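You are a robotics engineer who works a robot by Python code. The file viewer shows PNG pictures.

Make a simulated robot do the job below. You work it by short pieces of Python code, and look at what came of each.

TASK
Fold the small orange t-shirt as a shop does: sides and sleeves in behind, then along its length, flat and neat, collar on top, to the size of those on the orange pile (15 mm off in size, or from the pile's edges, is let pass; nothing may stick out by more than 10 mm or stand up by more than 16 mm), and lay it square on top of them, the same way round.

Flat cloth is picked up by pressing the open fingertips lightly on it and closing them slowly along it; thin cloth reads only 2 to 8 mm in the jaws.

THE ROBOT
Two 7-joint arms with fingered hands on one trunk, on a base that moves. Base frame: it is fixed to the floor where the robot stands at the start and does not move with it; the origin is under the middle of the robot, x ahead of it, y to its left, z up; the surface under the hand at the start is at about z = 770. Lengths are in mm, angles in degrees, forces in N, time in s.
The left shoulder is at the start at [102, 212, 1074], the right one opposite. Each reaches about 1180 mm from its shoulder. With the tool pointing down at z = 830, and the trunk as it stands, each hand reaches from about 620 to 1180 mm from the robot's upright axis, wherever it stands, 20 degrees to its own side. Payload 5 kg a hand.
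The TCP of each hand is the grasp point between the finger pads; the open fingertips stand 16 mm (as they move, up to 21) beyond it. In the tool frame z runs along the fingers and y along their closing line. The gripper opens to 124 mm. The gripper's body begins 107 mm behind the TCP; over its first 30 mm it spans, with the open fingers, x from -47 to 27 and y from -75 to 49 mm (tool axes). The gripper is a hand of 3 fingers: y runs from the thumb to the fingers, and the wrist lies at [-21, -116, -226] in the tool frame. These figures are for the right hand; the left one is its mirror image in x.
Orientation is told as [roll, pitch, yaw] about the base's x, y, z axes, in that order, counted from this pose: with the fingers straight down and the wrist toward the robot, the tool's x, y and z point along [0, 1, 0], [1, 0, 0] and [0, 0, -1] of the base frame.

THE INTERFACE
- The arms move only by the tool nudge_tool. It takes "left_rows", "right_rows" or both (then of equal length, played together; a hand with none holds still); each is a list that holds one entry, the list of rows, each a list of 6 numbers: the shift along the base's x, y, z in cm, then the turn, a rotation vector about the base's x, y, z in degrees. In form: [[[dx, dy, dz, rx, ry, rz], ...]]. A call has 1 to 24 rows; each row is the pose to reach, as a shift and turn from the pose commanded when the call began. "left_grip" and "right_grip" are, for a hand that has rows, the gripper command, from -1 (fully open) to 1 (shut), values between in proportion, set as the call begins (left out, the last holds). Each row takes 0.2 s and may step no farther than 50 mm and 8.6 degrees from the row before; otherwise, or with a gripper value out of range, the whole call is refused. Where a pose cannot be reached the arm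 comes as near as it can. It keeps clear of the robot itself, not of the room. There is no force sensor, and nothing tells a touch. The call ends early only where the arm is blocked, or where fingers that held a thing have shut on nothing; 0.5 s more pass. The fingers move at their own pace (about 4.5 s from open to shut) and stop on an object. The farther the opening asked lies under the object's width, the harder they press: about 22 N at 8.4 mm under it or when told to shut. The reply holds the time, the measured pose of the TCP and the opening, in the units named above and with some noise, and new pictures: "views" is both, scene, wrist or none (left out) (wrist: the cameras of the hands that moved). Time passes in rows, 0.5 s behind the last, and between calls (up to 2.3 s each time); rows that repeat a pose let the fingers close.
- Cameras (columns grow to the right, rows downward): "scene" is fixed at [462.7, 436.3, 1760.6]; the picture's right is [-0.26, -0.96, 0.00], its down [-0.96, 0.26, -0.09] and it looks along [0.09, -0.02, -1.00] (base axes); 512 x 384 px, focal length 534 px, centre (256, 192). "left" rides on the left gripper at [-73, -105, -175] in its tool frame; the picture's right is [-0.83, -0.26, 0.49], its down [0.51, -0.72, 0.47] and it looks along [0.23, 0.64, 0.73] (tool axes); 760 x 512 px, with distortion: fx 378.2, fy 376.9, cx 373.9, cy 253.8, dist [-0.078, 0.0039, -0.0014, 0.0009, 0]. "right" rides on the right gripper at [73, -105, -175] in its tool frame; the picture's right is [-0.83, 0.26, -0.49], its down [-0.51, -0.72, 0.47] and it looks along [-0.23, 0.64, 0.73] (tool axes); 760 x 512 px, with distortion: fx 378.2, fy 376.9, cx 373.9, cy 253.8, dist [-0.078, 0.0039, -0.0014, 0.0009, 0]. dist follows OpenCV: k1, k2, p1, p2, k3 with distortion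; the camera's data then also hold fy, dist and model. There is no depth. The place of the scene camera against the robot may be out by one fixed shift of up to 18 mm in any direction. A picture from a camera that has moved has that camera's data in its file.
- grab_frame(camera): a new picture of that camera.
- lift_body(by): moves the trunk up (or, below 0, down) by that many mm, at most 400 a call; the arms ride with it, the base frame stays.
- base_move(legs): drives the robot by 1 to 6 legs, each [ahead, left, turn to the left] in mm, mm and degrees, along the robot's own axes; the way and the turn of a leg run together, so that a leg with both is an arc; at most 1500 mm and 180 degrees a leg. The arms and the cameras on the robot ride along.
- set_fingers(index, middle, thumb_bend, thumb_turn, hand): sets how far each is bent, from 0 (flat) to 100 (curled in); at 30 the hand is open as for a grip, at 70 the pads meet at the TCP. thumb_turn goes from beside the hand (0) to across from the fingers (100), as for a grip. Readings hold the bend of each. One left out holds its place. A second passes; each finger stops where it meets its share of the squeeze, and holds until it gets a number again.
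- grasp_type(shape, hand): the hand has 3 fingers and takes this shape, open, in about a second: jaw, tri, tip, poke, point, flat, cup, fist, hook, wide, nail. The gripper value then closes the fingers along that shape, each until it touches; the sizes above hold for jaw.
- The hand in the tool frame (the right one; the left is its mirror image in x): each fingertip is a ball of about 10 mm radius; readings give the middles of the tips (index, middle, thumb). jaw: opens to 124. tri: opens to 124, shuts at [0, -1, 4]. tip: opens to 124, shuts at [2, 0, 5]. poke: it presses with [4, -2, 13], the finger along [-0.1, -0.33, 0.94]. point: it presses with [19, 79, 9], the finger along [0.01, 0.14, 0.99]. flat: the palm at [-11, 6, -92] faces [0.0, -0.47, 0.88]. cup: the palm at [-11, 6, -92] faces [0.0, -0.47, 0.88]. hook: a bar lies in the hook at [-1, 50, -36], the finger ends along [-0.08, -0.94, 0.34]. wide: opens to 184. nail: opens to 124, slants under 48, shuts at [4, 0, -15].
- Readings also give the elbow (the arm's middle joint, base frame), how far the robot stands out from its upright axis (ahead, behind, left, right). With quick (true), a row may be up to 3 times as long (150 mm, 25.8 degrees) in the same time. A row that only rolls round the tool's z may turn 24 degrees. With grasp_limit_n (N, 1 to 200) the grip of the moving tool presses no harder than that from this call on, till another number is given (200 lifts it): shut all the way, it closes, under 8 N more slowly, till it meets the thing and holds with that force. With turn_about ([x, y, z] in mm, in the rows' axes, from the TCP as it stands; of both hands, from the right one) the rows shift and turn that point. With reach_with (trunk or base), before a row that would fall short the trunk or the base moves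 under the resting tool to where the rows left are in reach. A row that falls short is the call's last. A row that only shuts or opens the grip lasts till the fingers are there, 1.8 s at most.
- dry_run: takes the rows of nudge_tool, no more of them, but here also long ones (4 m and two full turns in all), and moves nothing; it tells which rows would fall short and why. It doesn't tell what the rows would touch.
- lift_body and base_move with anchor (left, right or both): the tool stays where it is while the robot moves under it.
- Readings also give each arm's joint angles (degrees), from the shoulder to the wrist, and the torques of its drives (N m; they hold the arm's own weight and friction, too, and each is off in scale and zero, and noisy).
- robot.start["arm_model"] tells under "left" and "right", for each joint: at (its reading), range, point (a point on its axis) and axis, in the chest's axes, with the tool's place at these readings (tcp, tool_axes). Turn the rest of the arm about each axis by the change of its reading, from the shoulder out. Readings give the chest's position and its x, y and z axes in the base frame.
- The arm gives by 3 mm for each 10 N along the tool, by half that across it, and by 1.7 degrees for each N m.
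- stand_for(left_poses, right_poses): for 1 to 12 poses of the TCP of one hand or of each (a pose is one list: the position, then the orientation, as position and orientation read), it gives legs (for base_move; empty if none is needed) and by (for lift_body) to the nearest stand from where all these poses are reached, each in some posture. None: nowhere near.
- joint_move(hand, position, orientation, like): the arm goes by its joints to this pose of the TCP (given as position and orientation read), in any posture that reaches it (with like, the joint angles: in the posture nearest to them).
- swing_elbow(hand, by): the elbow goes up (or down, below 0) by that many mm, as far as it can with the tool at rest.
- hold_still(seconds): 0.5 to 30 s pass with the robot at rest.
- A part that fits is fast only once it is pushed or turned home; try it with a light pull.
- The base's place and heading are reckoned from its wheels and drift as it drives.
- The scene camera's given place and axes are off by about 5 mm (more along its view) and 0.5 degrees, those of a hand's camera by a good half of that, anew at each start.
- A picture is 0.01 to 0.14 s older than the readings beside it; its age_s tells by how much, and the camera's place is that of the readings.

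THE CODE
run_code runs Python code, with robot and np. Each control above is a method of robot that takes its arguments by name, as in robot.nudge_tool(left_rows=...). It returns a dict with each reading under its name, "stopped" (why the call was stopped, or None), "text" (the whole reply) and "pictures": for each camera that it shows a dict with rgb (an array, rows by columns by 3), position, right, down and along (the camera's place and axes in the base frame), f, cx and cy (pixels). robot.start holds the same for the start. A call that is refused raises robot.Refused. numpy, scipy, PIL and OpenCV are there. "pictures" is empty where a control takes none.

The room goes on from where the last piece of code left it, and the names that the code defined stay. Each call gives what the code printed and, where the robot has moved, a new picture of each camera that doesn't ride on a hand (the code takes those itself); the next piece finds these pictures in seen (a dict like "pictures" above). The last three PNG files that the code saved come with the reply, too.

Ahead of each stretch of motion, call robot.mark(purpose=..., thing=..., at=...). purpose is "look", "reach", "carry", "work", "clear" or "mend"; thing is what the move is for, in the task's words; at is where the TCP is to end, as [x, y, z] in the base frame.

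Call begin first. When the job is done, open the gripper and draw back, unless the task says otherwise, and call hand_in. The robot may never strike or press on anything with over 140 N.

Request:
begin()

```text
The code runs in /workdir/runs/start0.
time: 0.0
left_position: [459.1, 700.7, 1086.7]
left_orientation: [0.3, 0.1, -0.1]
left_width: 123.8
left_shape: jaw
left_bend: [30.0, 30.0, 30.0, 97.0]
left_fingertips: [[-8.5, 70.5, 4.1], [15.7, 72.5, 5.1], [0.1, -71.4, 2.4]]
left_joint angles: [-8.7, 73.5, 90.0, 106.0, 89.7, -97.6, -0.9]
left_joint torques: [7.1, 29.35, 11.43, 0.55, -0.16, 0.47, 0.06]
left_elbow: [29.1, 680.9, 1003.0]
right_position: [669.0, 63.3, 983.7]
right_orientation: [0.0, 0.4, 0.1]
right_width: 123.8
right_shape: jaw
right_bend: [30.0, 30.0, 30.0, 97.0]
right_fingertips: [[8.6, 71.0, 4.2], [-16.6, 72.2, 4.3], [0.3, -72.1, 2.3]]
right_joint angles: [136.5, 27.0, -82.6, 118.0, 66.4, -96.3, 88.0]
right_joint torques: [40.24, 0.58, 17.86, -1.34, -1.08, 0.36, 0.35]
right_elbow: [537.0, -398.0, 1154.0]
trunk travel left (down, up): [-263.0, 301.0]
robot x, y, heading: [1.2, -2.5, 0.1]
stands out: [760.0, 300.0, 790.0, 470.0]
chest position: [85.6, -0.1, 1086.6]
chest axes: [[0.8013, -0.0001, -0.5982], [0.0001, 1.0, 0.0], [0.5982, -0.0001, 0.8013]]
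at 0 s; pictures: scene
```

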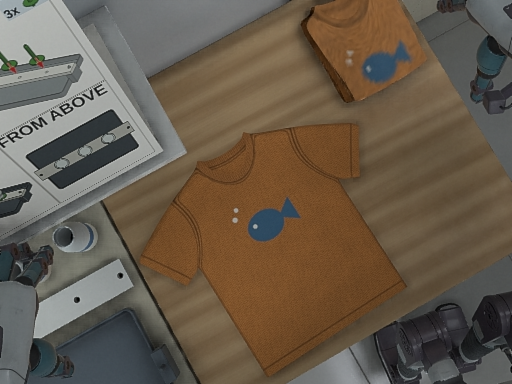

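```python
import numpy as np, cv2
from PIL import Image
print(robot.start.keys())
for k,v in robot.start.items():
    if k not in('pictures',): print(k, v)
P={}
for c in ['scene','left','right']:
    r=robot.grab_frame(camera=c)
    p=r['pictures'][c]; P[c]=p
    print(c,{k:v for k,v in p.items() if k!='rgb'})
    im=Image.fromarray(p['rgb'])
    if c=='scene': im=im.resize((1536,1152),Image.BICUBIC)
    im.save(f'{c}0.png')
```

```text
dict_keys(['stopped', 'text', 'time', 'left_position', 'left_orientation', 'left_width', 'left_shape', 'left_bend', 'left_fingertips', 'left_joint angles', 'left_joint torques', 'left_elbow', 'right_position', 'right_orientation', 'right_width', 'right_shape', 'right_bend', 'right_fingertips', 'right_joint angles', 'right_joint torques', 'right_elbow', 'trunk travel left (down, up)', 'robot x, y, heading', 'stands out', 'chest position', 'chest axes', 'pictures', 'arm_model'])
stopped None
text time: 0.0
left_position: [459.1, 700.7, 1086.7]
left_orientation: [0.3, 0.1, -0.1]
left_width: 123.8
left_shape: jaw
left_bend: [30.0, 30.0, 30.0, 97.0]
left_fingertips: [[-8.5, 70.5, 4.1], [15.7, 72.5, 5.1], [0.1, -71.4, 2.4]]
left_joint angles: [-8.7, 73.5, 90.0, 106.0, 89.7, -97.6, -0.9]
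left_joint torques: [7.1, 29.35, 11.43, 0.55, -0.16, 0.47, 0.06]
left_elbow: [29.1, 680.9, 1003.0]
right_position: [669.0, 63.3, 983.7]
right_orientation: [0.0, 0.4, 0.1]
right_width: 123.8
right_shape: jaw
right_bend: [30.0, 30.0, 30.0, 97.0]
right_fingertips: [[8.6, 71.0, 4.2], [-16.6, 72.2, 4.3], [0.3, -72.1, 2.3]]
right_joint angles: [136.5, 27.0, -82.6, 118.0, 66.4, -96.3, 88.0]
right_joint torques: [40.24, 0.58, 17.86, -1.34, -1.08, 0.36, 0.35]
right_elbow: [537.0, -398.0, 1154.0]
trunk travel left (down, up): [-263.0, 301.0]
robot x, y, heading: [1.2, -2.5, 0.1]
stands out: [760.0, 300.0, 790.0, 470.0]
chest position: [85.6, -0.1, 1086.6]
chest axes: [[0.8013, -0.0001, -0.5982], [0.0001, 1.0, 0.0], [0.5982, -0.0001, 0.8013]]
time 0.0
left_position [459.1, 700.7, 1086.7]
left_orientation [0.3, 0.1, -0.1]
left_width 123.8
left_shape jaw
left_bend [30.0, 30.0, 30.0, 97.0]
left_fingertips [[-8.5, 70.5, 4.1], [15.7, 72.5, 5.1], [0.1, -71.4, 2.4]]
left_joint angles [-8.7, 73.5, 90.0, 106.0, 89.7, -97.6, -0.9]
left_joint torques [7.1, 29.35, 11.43, 0.55, -0.16, 0.47, 0.06]
left_elbow [29.1, 680.9, 1003.0]
right_position [669.0, 63.3, 983.7]
right_orientation [0.0, 0.4, 0.1]
right_width 123.8
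right_shape jaw
right_bend [30.0, 30.0, 30.0, 97.0]
right_fingertips [[8.6, 71.0, 4.2], [-16.6, 72.2, 4.3], [0.3, -72.1, 2.3]]
right_joint angles [136.5, 27.0, -82.6, 118.0, 66.4, -96.3, 88.0]
right_joint torques [40.24, 0.58, 17.86, -1.34, -1.08, 0.36, 0.35]
right_elbow [537.0, -398.0, 1154.0]
trunk travel left (down, up) [-263.0, 301.0]
robot x, y, heading [1.2, -2.5, 0.1]
stands out [760.0, 300.0, 790.0, 470.0]
chest position [85.6, -0.1, 1086.6]
chest axes [[0.8013, -0.0001, -0.5982], [0.0001, 1.0, 0.0], [0.5982, -0.0001, 0.8013]]
arm_model {'left': {'at': [-8.71, 73.45, 89.98, 105.95, 89.74, -97.59, -0.89], 'range': [[-66.0, 170.0], [-23.0, 147.0], [-147.0, 147.0], [2.0, 144.0], [-164.0, 164.0], [-115.0, 115.0], [-172.0, 172.0]], 'point': [[20.0, 127.9, 0.0], [20.0, 211.7, 0.0], [13.8, 349.3, -40.4], [4.6, 680.5, -100.6], [26.0, 717.9, 38.6], [71.6, 721.0, 335.4], [124.4, 721.2, 320.0]], 'axis': [[0.0, -1.0, 0.0], [0.9885, 0.0, -0.1514], [0.0431, -0.9586, 0.2815], [0.9884, -0.0001, -0.1518], [-0.1518, -0.0104, -0.9884], [0.006, -0.9999, 0.0096], [-0.9597, -0.003, 0.281]], 'slides': [False, False, False, False, False, False, False], 'tcp': [299.2, 700.7, 223.6], 'tool_axes': [[-0.0016, 1.0, 0.0054], [0.802, -0.0019, 0.5973], [0.5973, 0.0053, -0.802]]}, 'right': {'at': [136.47, 27.03, -82.6, 117.97, 66.44, -96.26, 88.03], 'range': [[-66.0, 170.0], [-23.0, 147.0], [-147.0, 147.0], [2.0, 144.0], [-164.0, 164.0], [-115.0, 115.0], [-172.0, 172.0]], 'point': [[20.0, -128.0, 0.0], [20.0, -211.7, 0.0], [108.0, -277.0, 92.7], [321.3, -397.4, 323.9], [330.8, -256.6, 360.4], [302.0, 41.7, 379.6], [354.7, 41.7, 363.9]], 'axis': [[0.0, -1.0, 0.0], [0.725, 0.0, -0.6887], [0.6135, -0.4545, 0.6458], [-0.7593, -0.1147, 0.6406], [-0.096, 0.9933, 0.064], [0.2864, -0.0341, 0.9575], [0.9581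, 0.0013, -0.2865]], 'slides': [False, False, False, False, False, False, False], 'tcp': [528.9, 63.3, 266.6], 'tool_axes': [[-0.0014, 1.0, 0.0001], [0.8054, 0.0011, 0.5927], [0.5927, 0.0009, -0.8054]]}}
scene {'position': array([ 462.7,  436.3, 1760.6]), 'right': array([-0.2641, -0.9645,  0.    ]), 'down': array([-0.9605,  0.263 , -0.0912]), 'along': array([ 0.088 , -0.0241, -0.9958]), 'f': 534.4, 'cx': 256.0, 'cy': 192.0, 'age_s': 0.107}
left {'position': array([ 355.2,  627.3, 1261. ]), 'right': array([-0.2648, -0.8274, -0.4953]), 'down': array([-0.7204,  0.5112, -0.4687]), 'along': array([ 0.641 ,  0.2327, -0.7314]), 'f': 378.2, 'cx': 373.9, 'cy': 253.8, 'fy': 376.9, 'dist': array([-0.078 ,  0.0039, -0.0014,  0.0009,  0.    ]), 'model': 'radial', 'age_s': 0.093}
right {'position': array([ 565.3,  136.9, 1159.4]), 'right': array([ 0.2649, -0.8299,  0.491 ]), 'down': array([-0.7247, -0.5073, -0.4663]), 'along': array([ 0.6361, -0.2322, -0.7358]), 'f': 378.2, 'cx': 373.9, 'cy': 253.8, 'fy': 376.9, 'dist': array([-0.078 ,  0.0039, -0.0014,  0.0009,  0.    ]), 'model': 'radial', 'age_s': 0.079}
at 0 s; pictures: scene0.png, left0.png, right0.png
```

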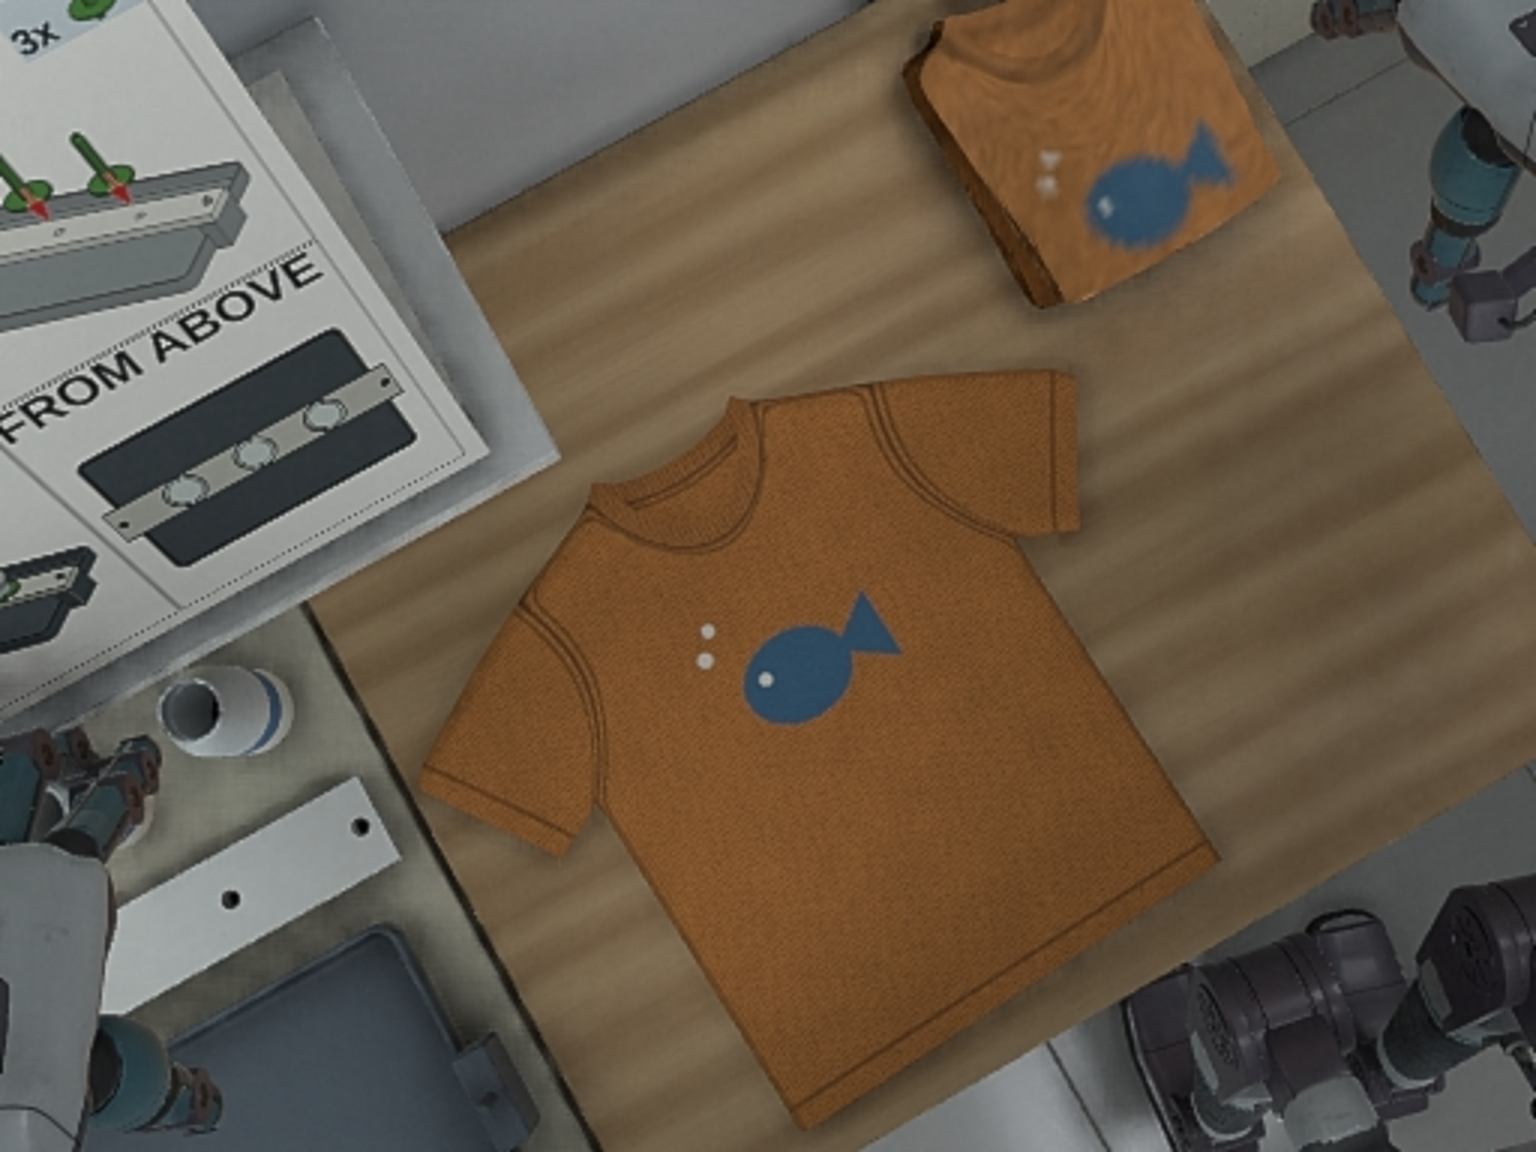

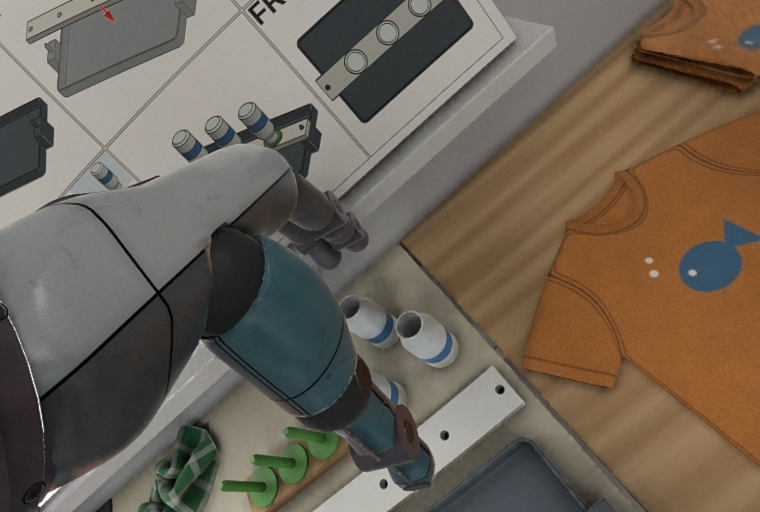

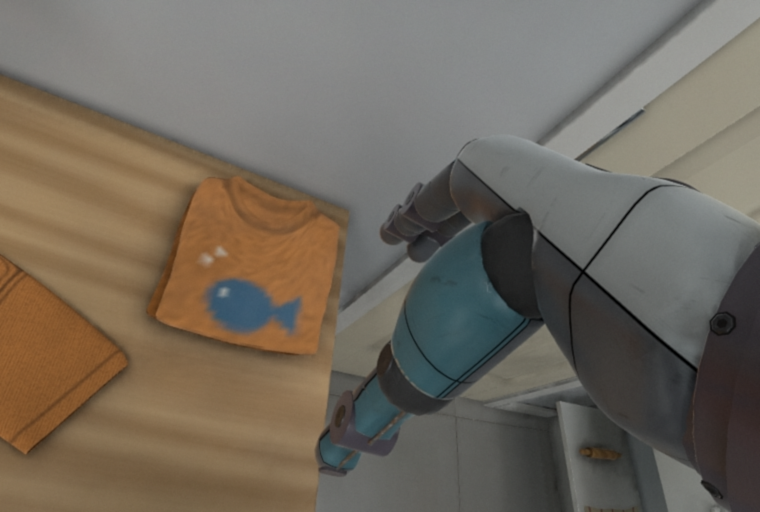

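```python
def proj(p,X):
    X=np.asarray(X,float); d=X-p['position']
    x=d@p['right']; y=d@p['down']; z=d@p['along']
    x=x/z; y=y/z
    if 'dist' in p:
        k1,k2,p1,p2,k3=p['dist']; r2=x*x+y*y
        f=1+k1*r2+k2*r2*r2+k3*r2**3
        x,y=x*f+2*p1*x*y+p2*(r2+2*x*x), y*f+p1*(r2+2*y*y)+2*p2*x*y
        bad=(r2>2.5)|(z<0)
        x=np.where(bad,1e3,x)
    return np.stack([p['cx']+p['f']*x,p['cy']+p.get('fy',p['f'])*y],-1)
def ray(p,uv):
    u,v=uv
    if 'dist' in p:
        K=np.array([[p['f'],0,p['cx']],[0,p['fy'],p['cy']],[0,0,1]])
        x,y=cv2.undistortPointsIter(np.array([[[u,v]]],float),K,np.array(p['dist']),None,None,(3,50,1e-9))[0,0]
    else: x=(u-p['cx'])/p['f']; y=(v-p['cy'])/p['f']
    d=p['along']+x*p['right']+y*p['down']; return d/np.linalg.norm(d)
def onz(p,uv,z):
    d=ray(p,uv); return p['position']+d*(z-p['position'][2])/d[2]
def tri(obs):
    A=np.zeros((3,3));b=np.zeros(3)
    for p,uv in obs:
        d=ray(p,uv);M=np.eye(3)-np.outer(d,d);A+=M;b+=M@p['position']
    X=np.linalg.solve(A,b)
    return X,[np.round(proj(p,X)-uv,1) for p,uv in obs]
def ortho(p,z,x0=150,x1=1000,y0=-50,y1=850,s=1.3,grid=True):
    xs=x1-np.arange(int((x1-x0)*s))/s; ys=y1-np.arange(int((y1-y0)*s))/s
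    X,Y=np.meshgrid(xs,ys,indexing='ij')
    uv=proj(p,np.stack([X,Y,np.full_like(X,z)],-1)).astype(np.float32)
    im=cv2.remap(p['rgb'],uv[...,0],uv[...,1],cv2.INTER_CUBIC)
    if grid:
        im=im.copy()
        for x in range(int(np.ceil(x0/100))*100,int(x1),100):
            r=int((x1-x)*s); im[r,::4]=255; cv2.putText(im,str(x),(2,r-2),0,0.45,(255,255,0),1)
        for y in range(int(np.ceil(y0/100))*100,int(y1),100):
            c=int((y1-y)*s); im[::4,c]=255; cv2.putText(im,str(y),(c+2,12),0,0.45,(255,255,0),1)
    return im
for c in P: Image.fromarray(ortho(P[c],770)).save(f'o_{c}.png')
```

```text
at 0 s; pictures: o_scene.png, o_left.png, o_right.png
```

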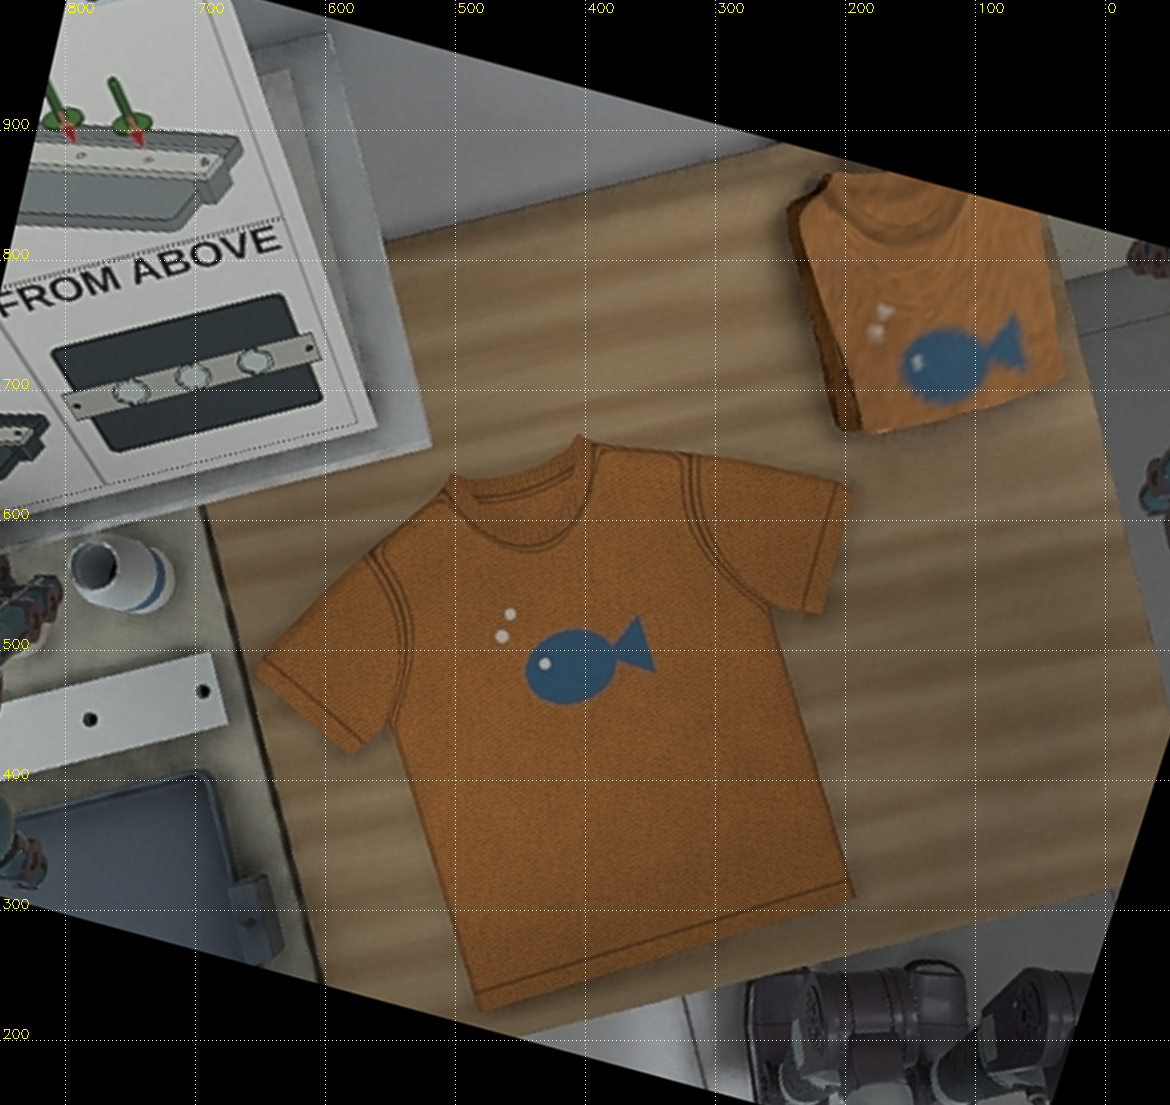

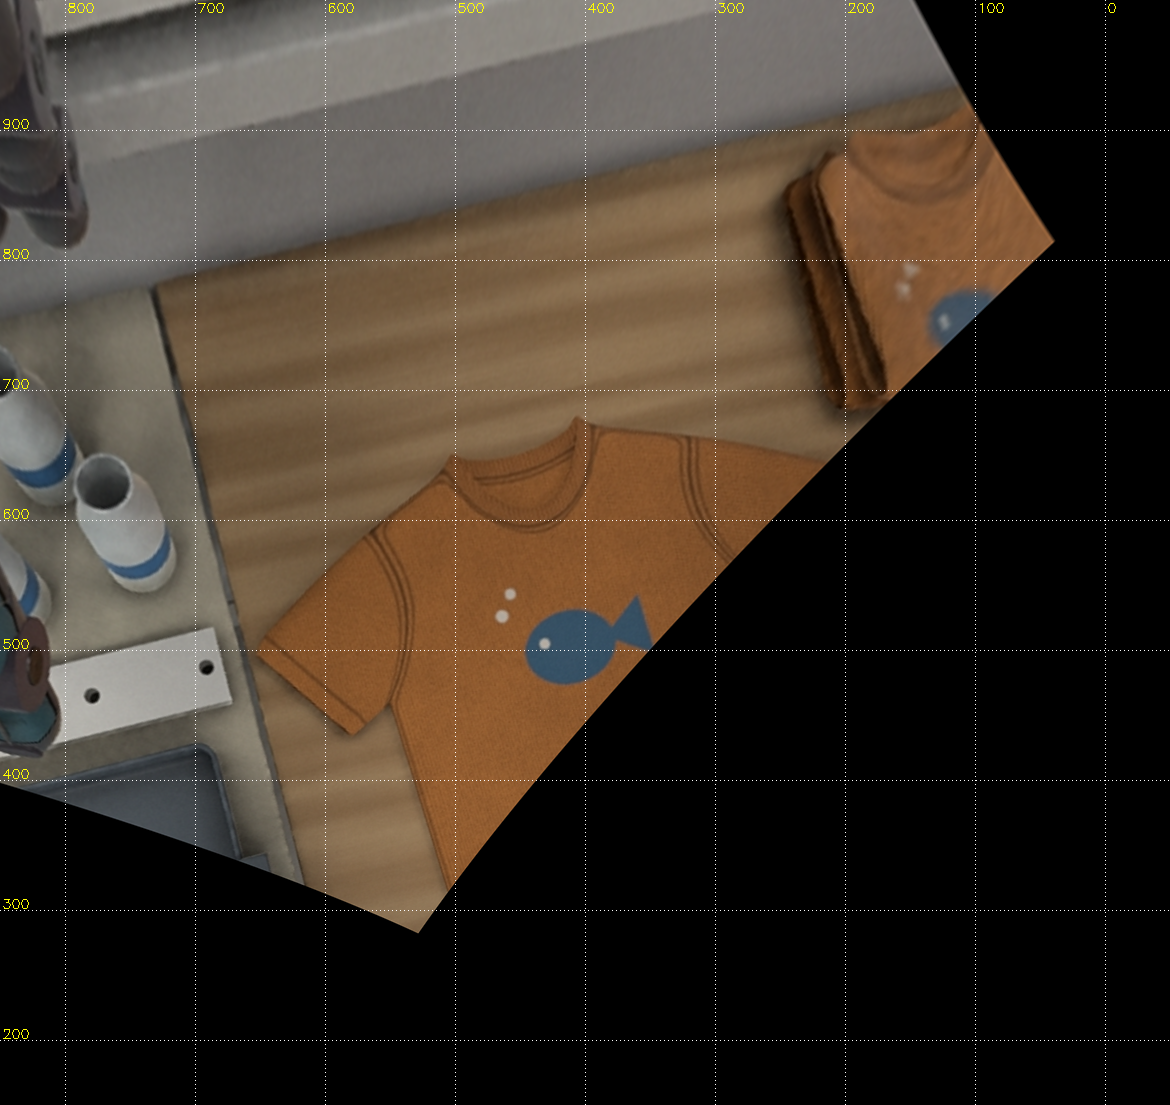

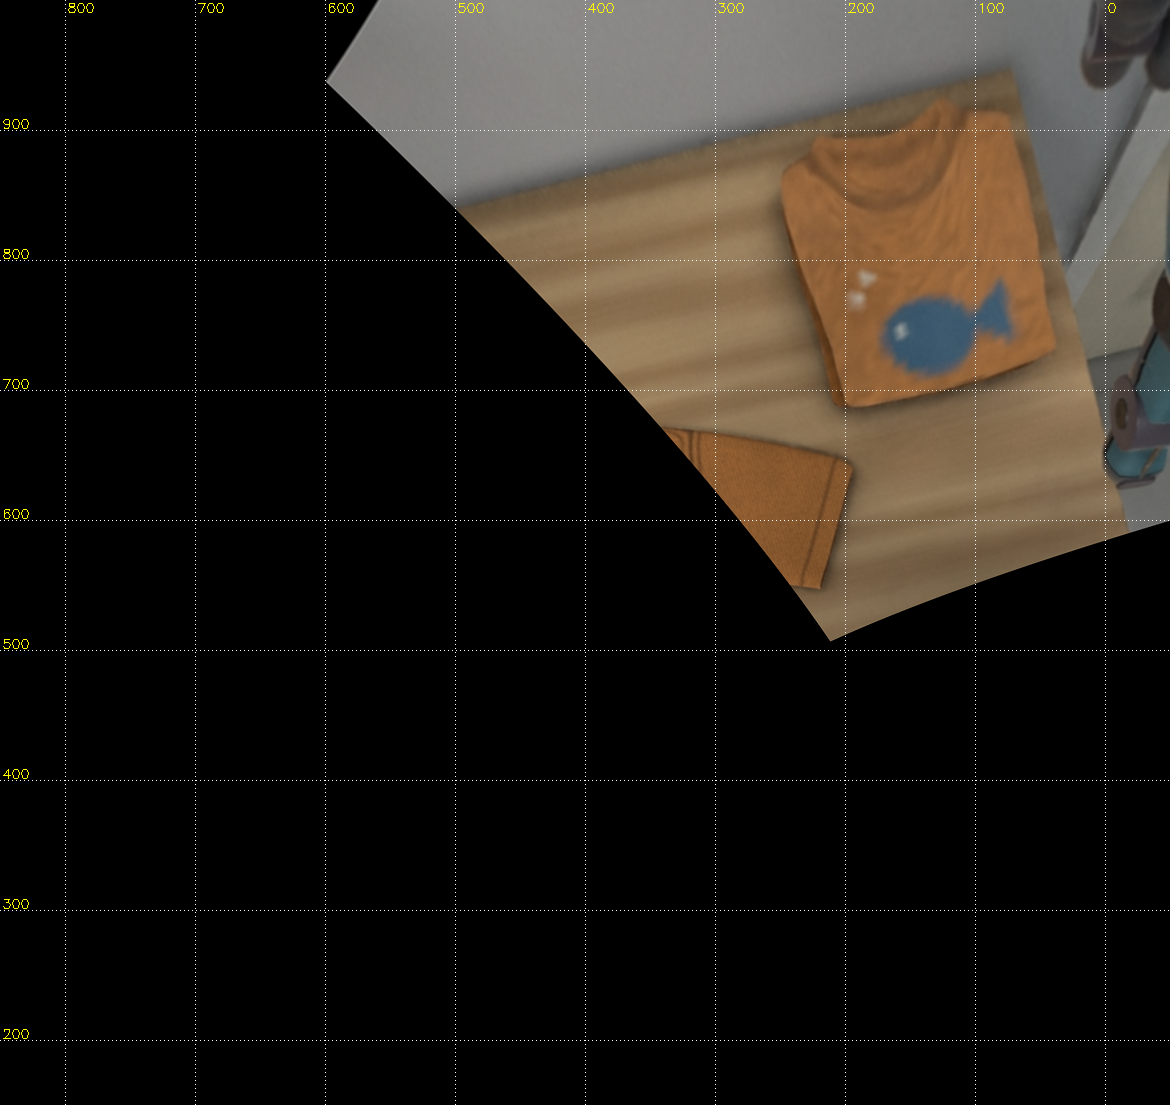

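```python
import os, time
print(os.cpu_count())
def avg(c,n=8):
    ps=[robot.grab_frame(camera=c)['pictures'][c] for i in range(n)]
    p=dict(ps[-1]); p['rgb']=np.mean([q['rgb'] for q in ps],0).round().astype(np.uint8)
    for k in('position','right','down','along'): p[k]=np.mean([q[k] for q in ps],0)
    return p
t=time.time()
P={c:avg(c,6) for c in P}
print(time.time()-t)
def crop(p,u0,v0,u1,v1,s=5,g=1.0,tick=20):
    im=p['rgb'][v0:v1,u0:u1].astype(float)/255
    im=(im**(1/g)*255).astype(np.uint8)
    im=cv2.resize(im,None,fx=s,fy=s,interpolation=cv2.INTER_CUBIC)
    for u in range(-(-u0//tick)*tick,u1,tick):
        c=int((u-u0+.5)*s); im[:8,c]=255; cv2.putText(im,str(u),(c+2,18),0,0.4,(255,255,0),1)
    for v in range(-(-v0//tick)*tick,v1,tick):
        c=int((v-v0+.5)*s); im[c,:8]=255; cv2.putText(im,str(v),(10,c+4),0,0.4,(255,255,0),1)
    return im
def save(im,n): Image.fromarray(im).save(n)
save(crop(P['left'],480,0,760,250,5,1.4),'a.png')
save(crop(P['right'],0,160,360,470,4,1.3),'b.png')
save(crop(P['scene'],100,0,440,200,4,1.3),'c.png')
```

```text
2
6.905099868774414
at 0 s; pictures: a.png, b.png, c.png
```

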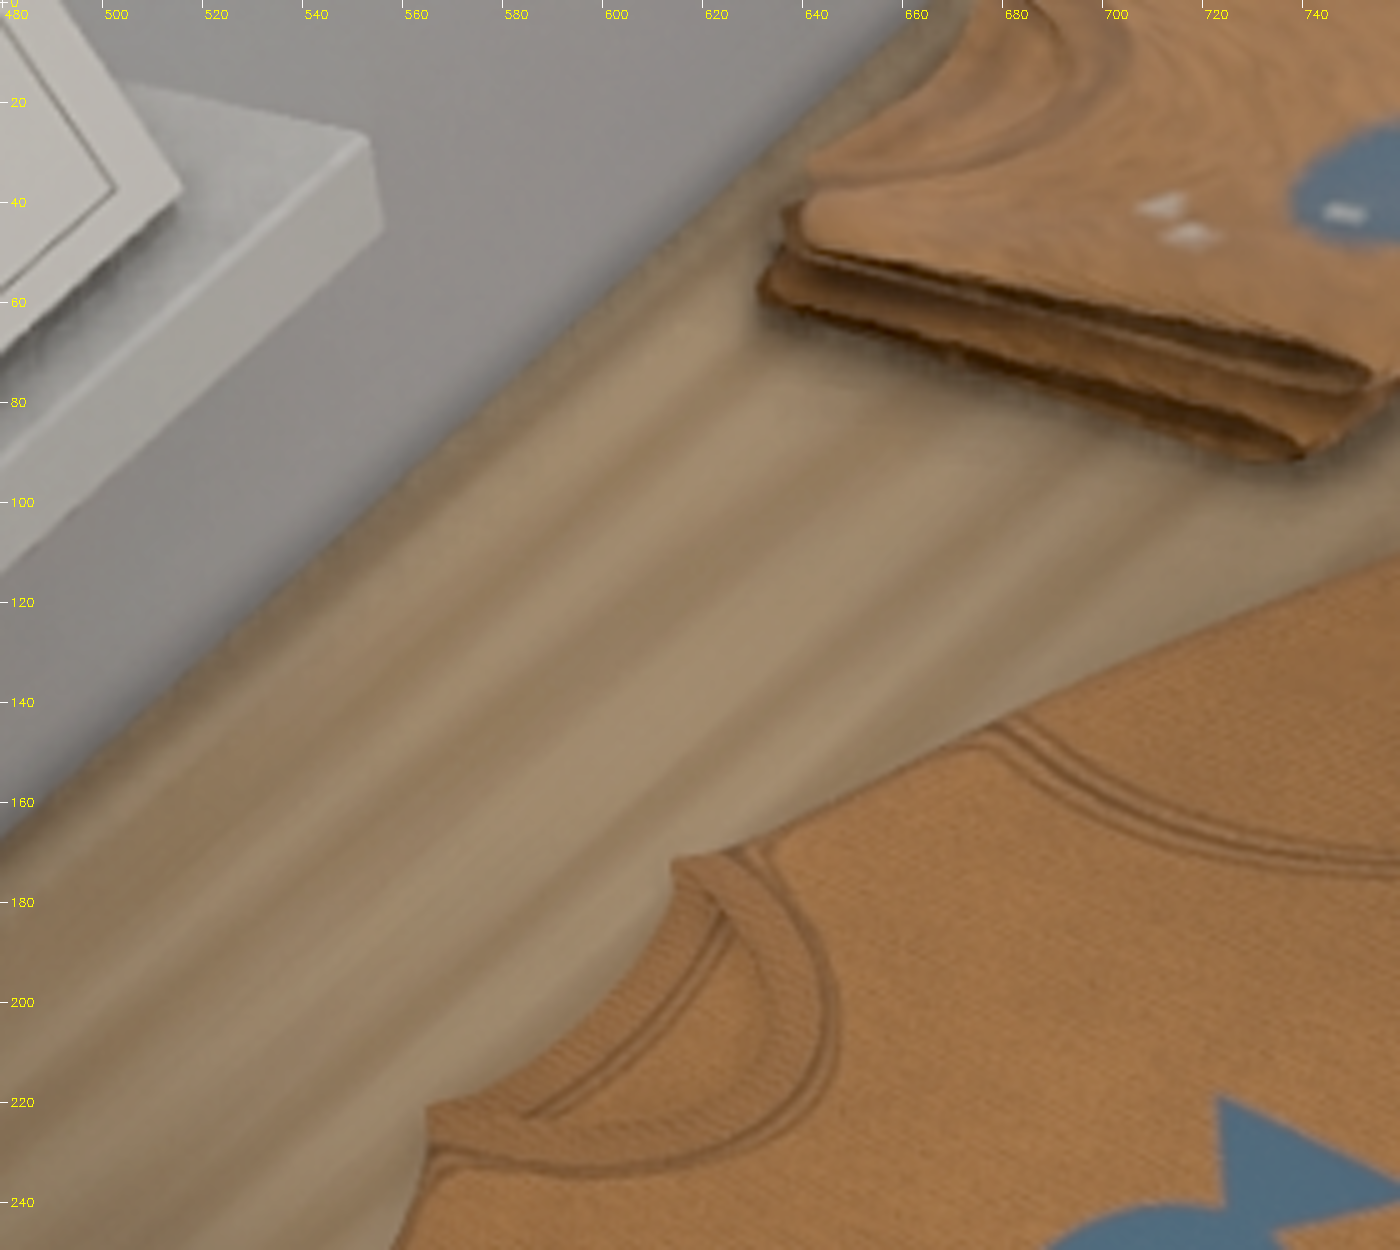

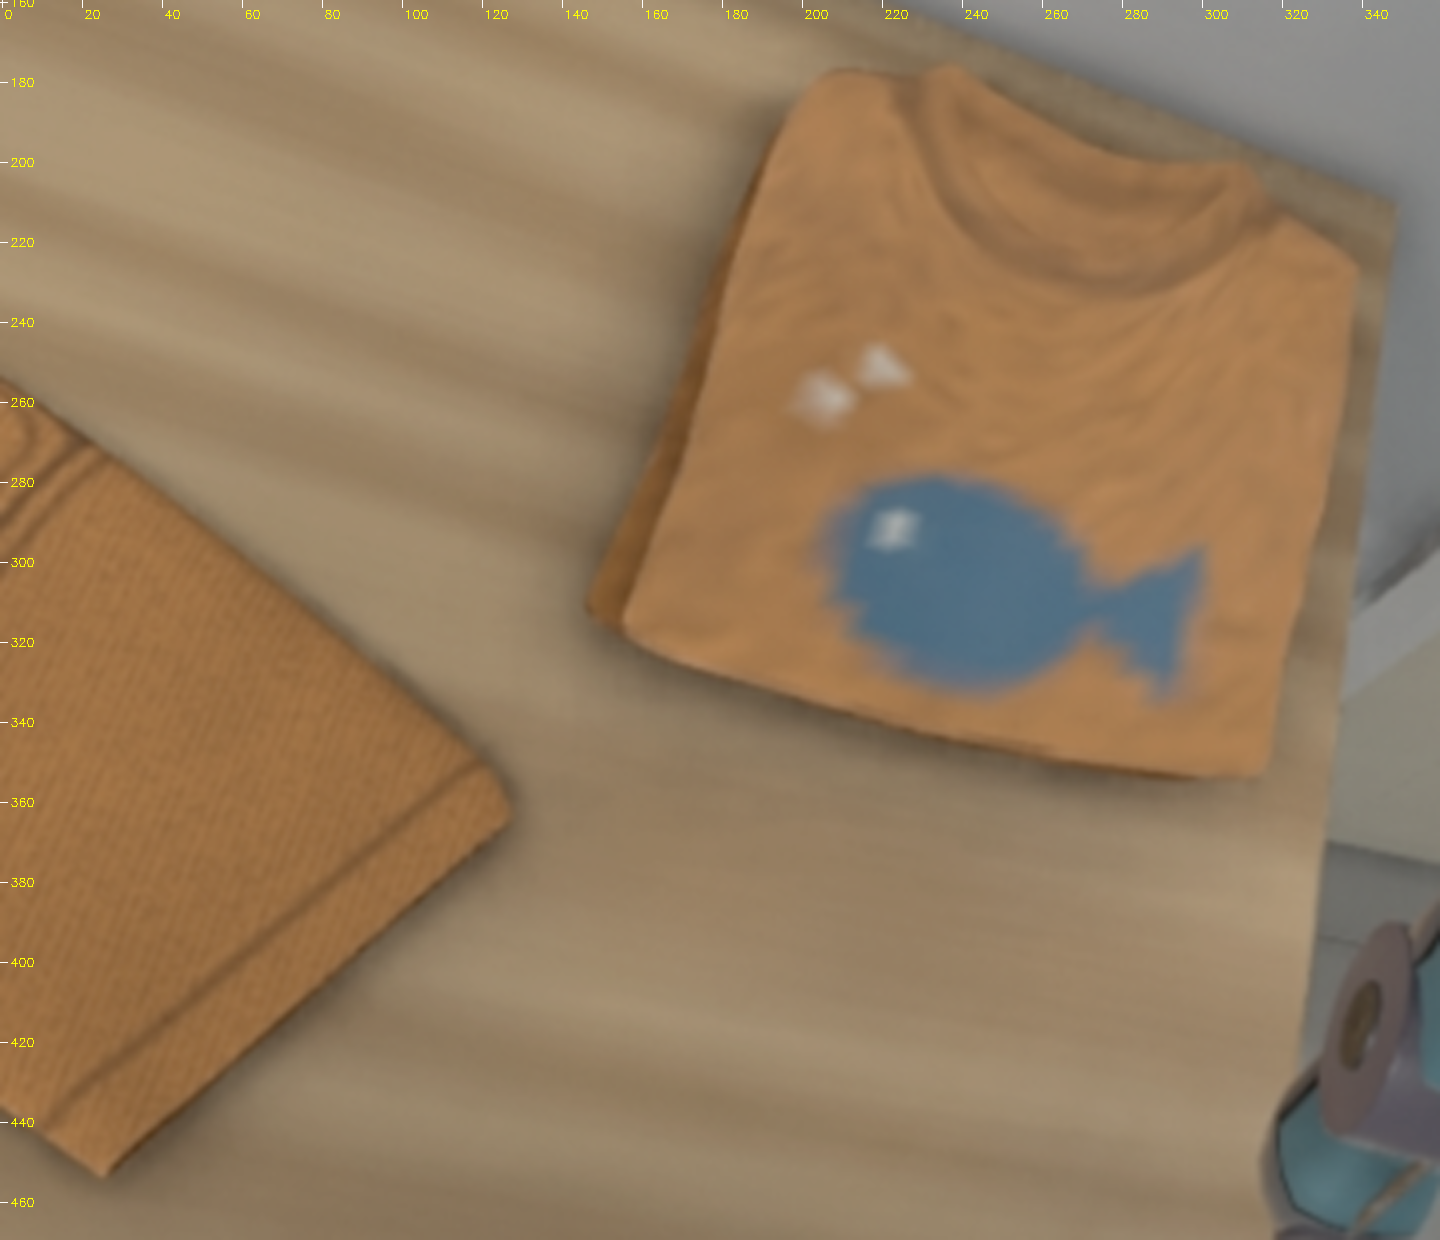

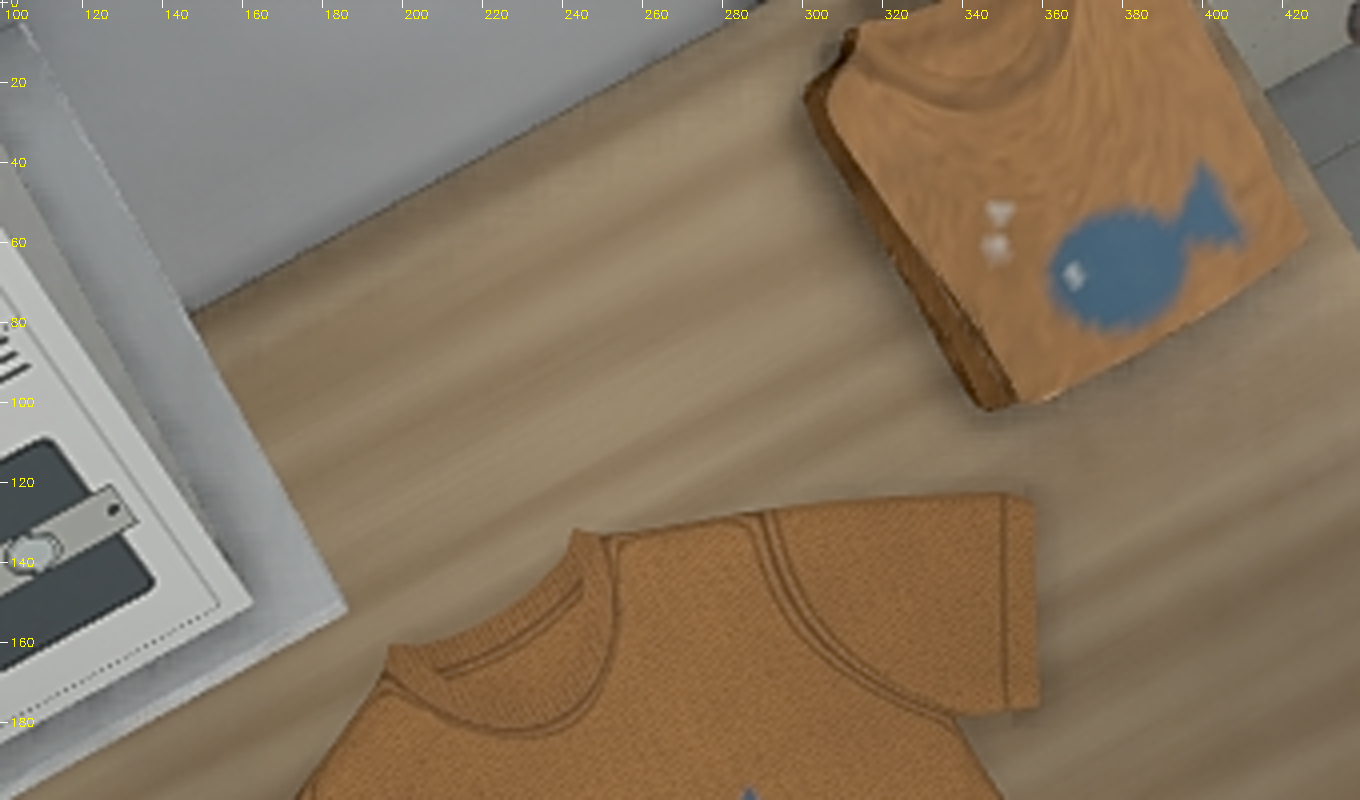

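```python
from scipy.optimize import least_squares
from scipy.spatial.transform import Rotation as Rot
def cp(u0,v0,s,x,y): return np.array([u0+x/s-.5, v0+y/s-.5])
L=lambda x,y:cp(480,0,5,x,y); R=lambda x,y:cp(0,160,4,x,y); S=lambda x,y:cp(100,0,4,x,y); S3=lambda x,y:cp(0,0,3,x,y)
pts={'collarR':{'left':L(671,860),'scene':S(575,529)},
 'collarL':{'left':L(427,1107),'scene':S(390,645)},
 'tail':{'left':L(1217,1094),'scene':S3(863,591)},
 'slvLtop':{'left':(524.5,368),'scene':S3(419,789)},
 'slvLbot':{'left':(612.5,388),'scene':S3(563,857)},
 'eye':{'left':(692.5,272.5),'scene':S3(766,679.5)},
 'slvRtop':{'right':R(513,815),'scene':S(1035,502)},
 'slvRbot':{'right':R(103,1178),'scene':S(1039,706)},
 'p_eye':{'left':L(1345,214),'right':R(894,528),'scene':S(1073,274)},
 'p_b1':{'left':L(1163,206),'right':R(882,367),'scene':S(1000,212)},
 'p_b2':{'left':L(1189,234),'right':R(826,398),'scene':S(996,247)},
 'shelf':{'left':L(368,135),'scene':S(346,606)},
 'sheet':{'left':L(183,189),'scene':S(253,603)},
}
def mkscene(q,p=None):
    p=dict(p or P['scene']); Rm=Rot.from_rotvec(np.radians(q[3:6])).as_matrix()
    p['position']=np.array([462.7,436.3,1760.6])+q[:3]
    for k,v in (('right',[-0.2641,-0.9645,0]),('down',[-0.9605,0.263,-0.0912]),('along',[0.088,-0.0241,-0.9958])): p[k]=Rm@np.array(v)
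    return p
def res(q):
    C=dict(P); C['scene']=mkscene(q); r=[]
    for n,o in pts.items():
        X,e=tri([(C[c],np.array(uv)) for c,uv in o.items()])
        for c,uv in o.items(): r+=list((proj(C[c],X)-uv)/0.8)
        if n[:2] not in('p_','sh'): r.append((X[2]-772)/3)
    return np.r_[r,q[:3]/12,q[3:]/0.5]
q=least_squares(res,np.zeros(6)).x; print(q.round(2)); QS=q
C=dict(P); C['scene']=mkscene(q)
for n,o in pts.items():
    X,e=tri([(C[c],np.array(uv)) for c,uv in o.items()]); print(n,X.round(1),e)
print('LR only',[tri([(C[c],np.array(pts[n][c])) for c in('left','right')])[0].round(1) for n in('p_eye','p_b1','p_b2')])
for n,uv in dict(hemL=S3(808,1131),hemR=S3(1220,858),pitL=S3(600,805),pitR=S3(1017,538),wall1=S3(445,236),wall2=S3(870,3),near1=S3(862,1150),near2=S3(1535,760),r1=S3(1212,0),r2=S3(1535,535),l1=S3(305,605),l2=S3(598,1150)).items():
    print(n,onz(C['scene'],uv,771).round(1))
print(onz(C['right'],R(1398,205),770))
```

```text
[ 1.042e+01 -4.000e-02 -2.970e+00 -1.000e-02 -3.200e-01  3.700e-01]
collarR [682.5 406.3 767.1] [array([-0.2, -0. ]), array([0.1, 0. ])]
collarL [650.8 503.7 770.3] [array([-0.4, -0. ]), array([0.3, 0.1])]
tail [543.4 359.1 768.4] [array([0.3, 0. ]), array([-0.1, -0.1])]
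slvLtop [495.7 652.3 773.7] [array([-0.2, -0. ]), array([0.1, 0. ])]
slvLbot [433.7 578.6 770.2] [array([0.4, 0.1]), array([-0.2, -0.1])]
eye [505.4 430.9 769.1] [array([-0.4, -0.1]), array([0.2, 0.1])]
slvRtop [639.7 194.4 769.9] [array([-0.7,  0.9]), array([-0.1, -0.5])]
slvRbot [546.4 219.4 769.1] [array([-0.5,  1.2]), array([-0.3, -0.5])]
p_eye [730.6 155.4 800.2] [array([-1.7, -0.7]), array([0. , 1.2]), array([0.3, 0.5])]
p_b1 [767.8 180.  800.9] [array([-1.2, -0.6]), array([-0.2,  1. ]), array([0.2, 0.3])]
p_b2 [751.7 186.6 802.6] [array([-1.2, -0.4]), array([-0.1,  0.8]), array([0.3, 0.3])]
shelf [ 611.5  493.8 1079.7] [array([ 0.7, -0.1]), array([-0.3, -0.2])]
sheet [ 618.3  520.7 1085.7] [array([-0.8,  0.1]), array([0.5, 0.1])]
LR only [array([729.6, 155.5, 800.9]), array([767.2, 180. , 801.3]), array([751. , 186.5, 803.1])]
hemL [238.6 476.4 771. ]
hemR [329.9 192.5 771. ]
pitL [458.  548.7 771. ]
pitR [550.2 258.3 771. ]
wall1 [828.2 555.  771. ]
wall2 [906.6 255.3 771. ]
near1 [219.6 448.1 771. ]
near2 [337.  -10.3 771. ]
r1 [851.9  43.2 771. ]
r2 [469.2 -52.2 771. ]
l1 [623.5 694.4 771. ]
l2 [260.3 600.5 771. ]
[947.41672002  71.81361355 770.        ]
at 0 s; pictures: none, as the robot has not moved
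```

```python
TH=np.radians(14.5); RT=np.array([[np.cos(TH),-np.sin(TH),0],[np.sin(TH),np.cos(TH),0],[0,0,1]])
toB=lambda X:np.asarray(X,float)@RT.T
toT=lambda X:np.asarray(X,float)@RT
def orthoT(p,z,u0=300,u1=960,v0=-200,v1=540,s=1.6,step=50,g=1.2):
    us=u1-np.arange(int((u1-u0)*s))/s; vs=v1-np.arange(int((v1-v0)*s))/s
    U,V=np.meshgrid(us,vs,indexing='ij')
    uv=proj(p,toB(np.stack([U,V,np.full_like(U,z)],-1))).astype(np.float32)
    im=cv2.remap(p['rgb'],uv[...,0],uv[...,1],cv2.INTER_CUBIC)
    im=((im/255.)**(1/g)*255).astype(np.uint8)
    if step:
        for x in range(int(np.ceil(u0/step))*step,int(u1),step):
            r=min(int(round((u1-x)*s)),im.shape[0]-1); im[r,::5]=255; cv2.putText(im,str(x),(2,r-2),0,0.45,(255,255,0),1)
        for y in range(int(np.ceil(v0/step))*step,int(v1),step):
            c=min(int(round((v1-y)*s)),im.shape[1]-1); im[::5,c]=255; cv2.putText(im,str(y),(c+2,12),0,0.45,(255,255,0),1)
    return im
C0=C
save(orthoT(C['scene'],770,s=1.8),'a.png')
save(np.hstack([orthoT(C[c],798,690,960,-190,40,s=3.2,step=20) for c in('right','scene')]),'b.png')
```

```text
at 0 s; pictures: a.png, b.png
```

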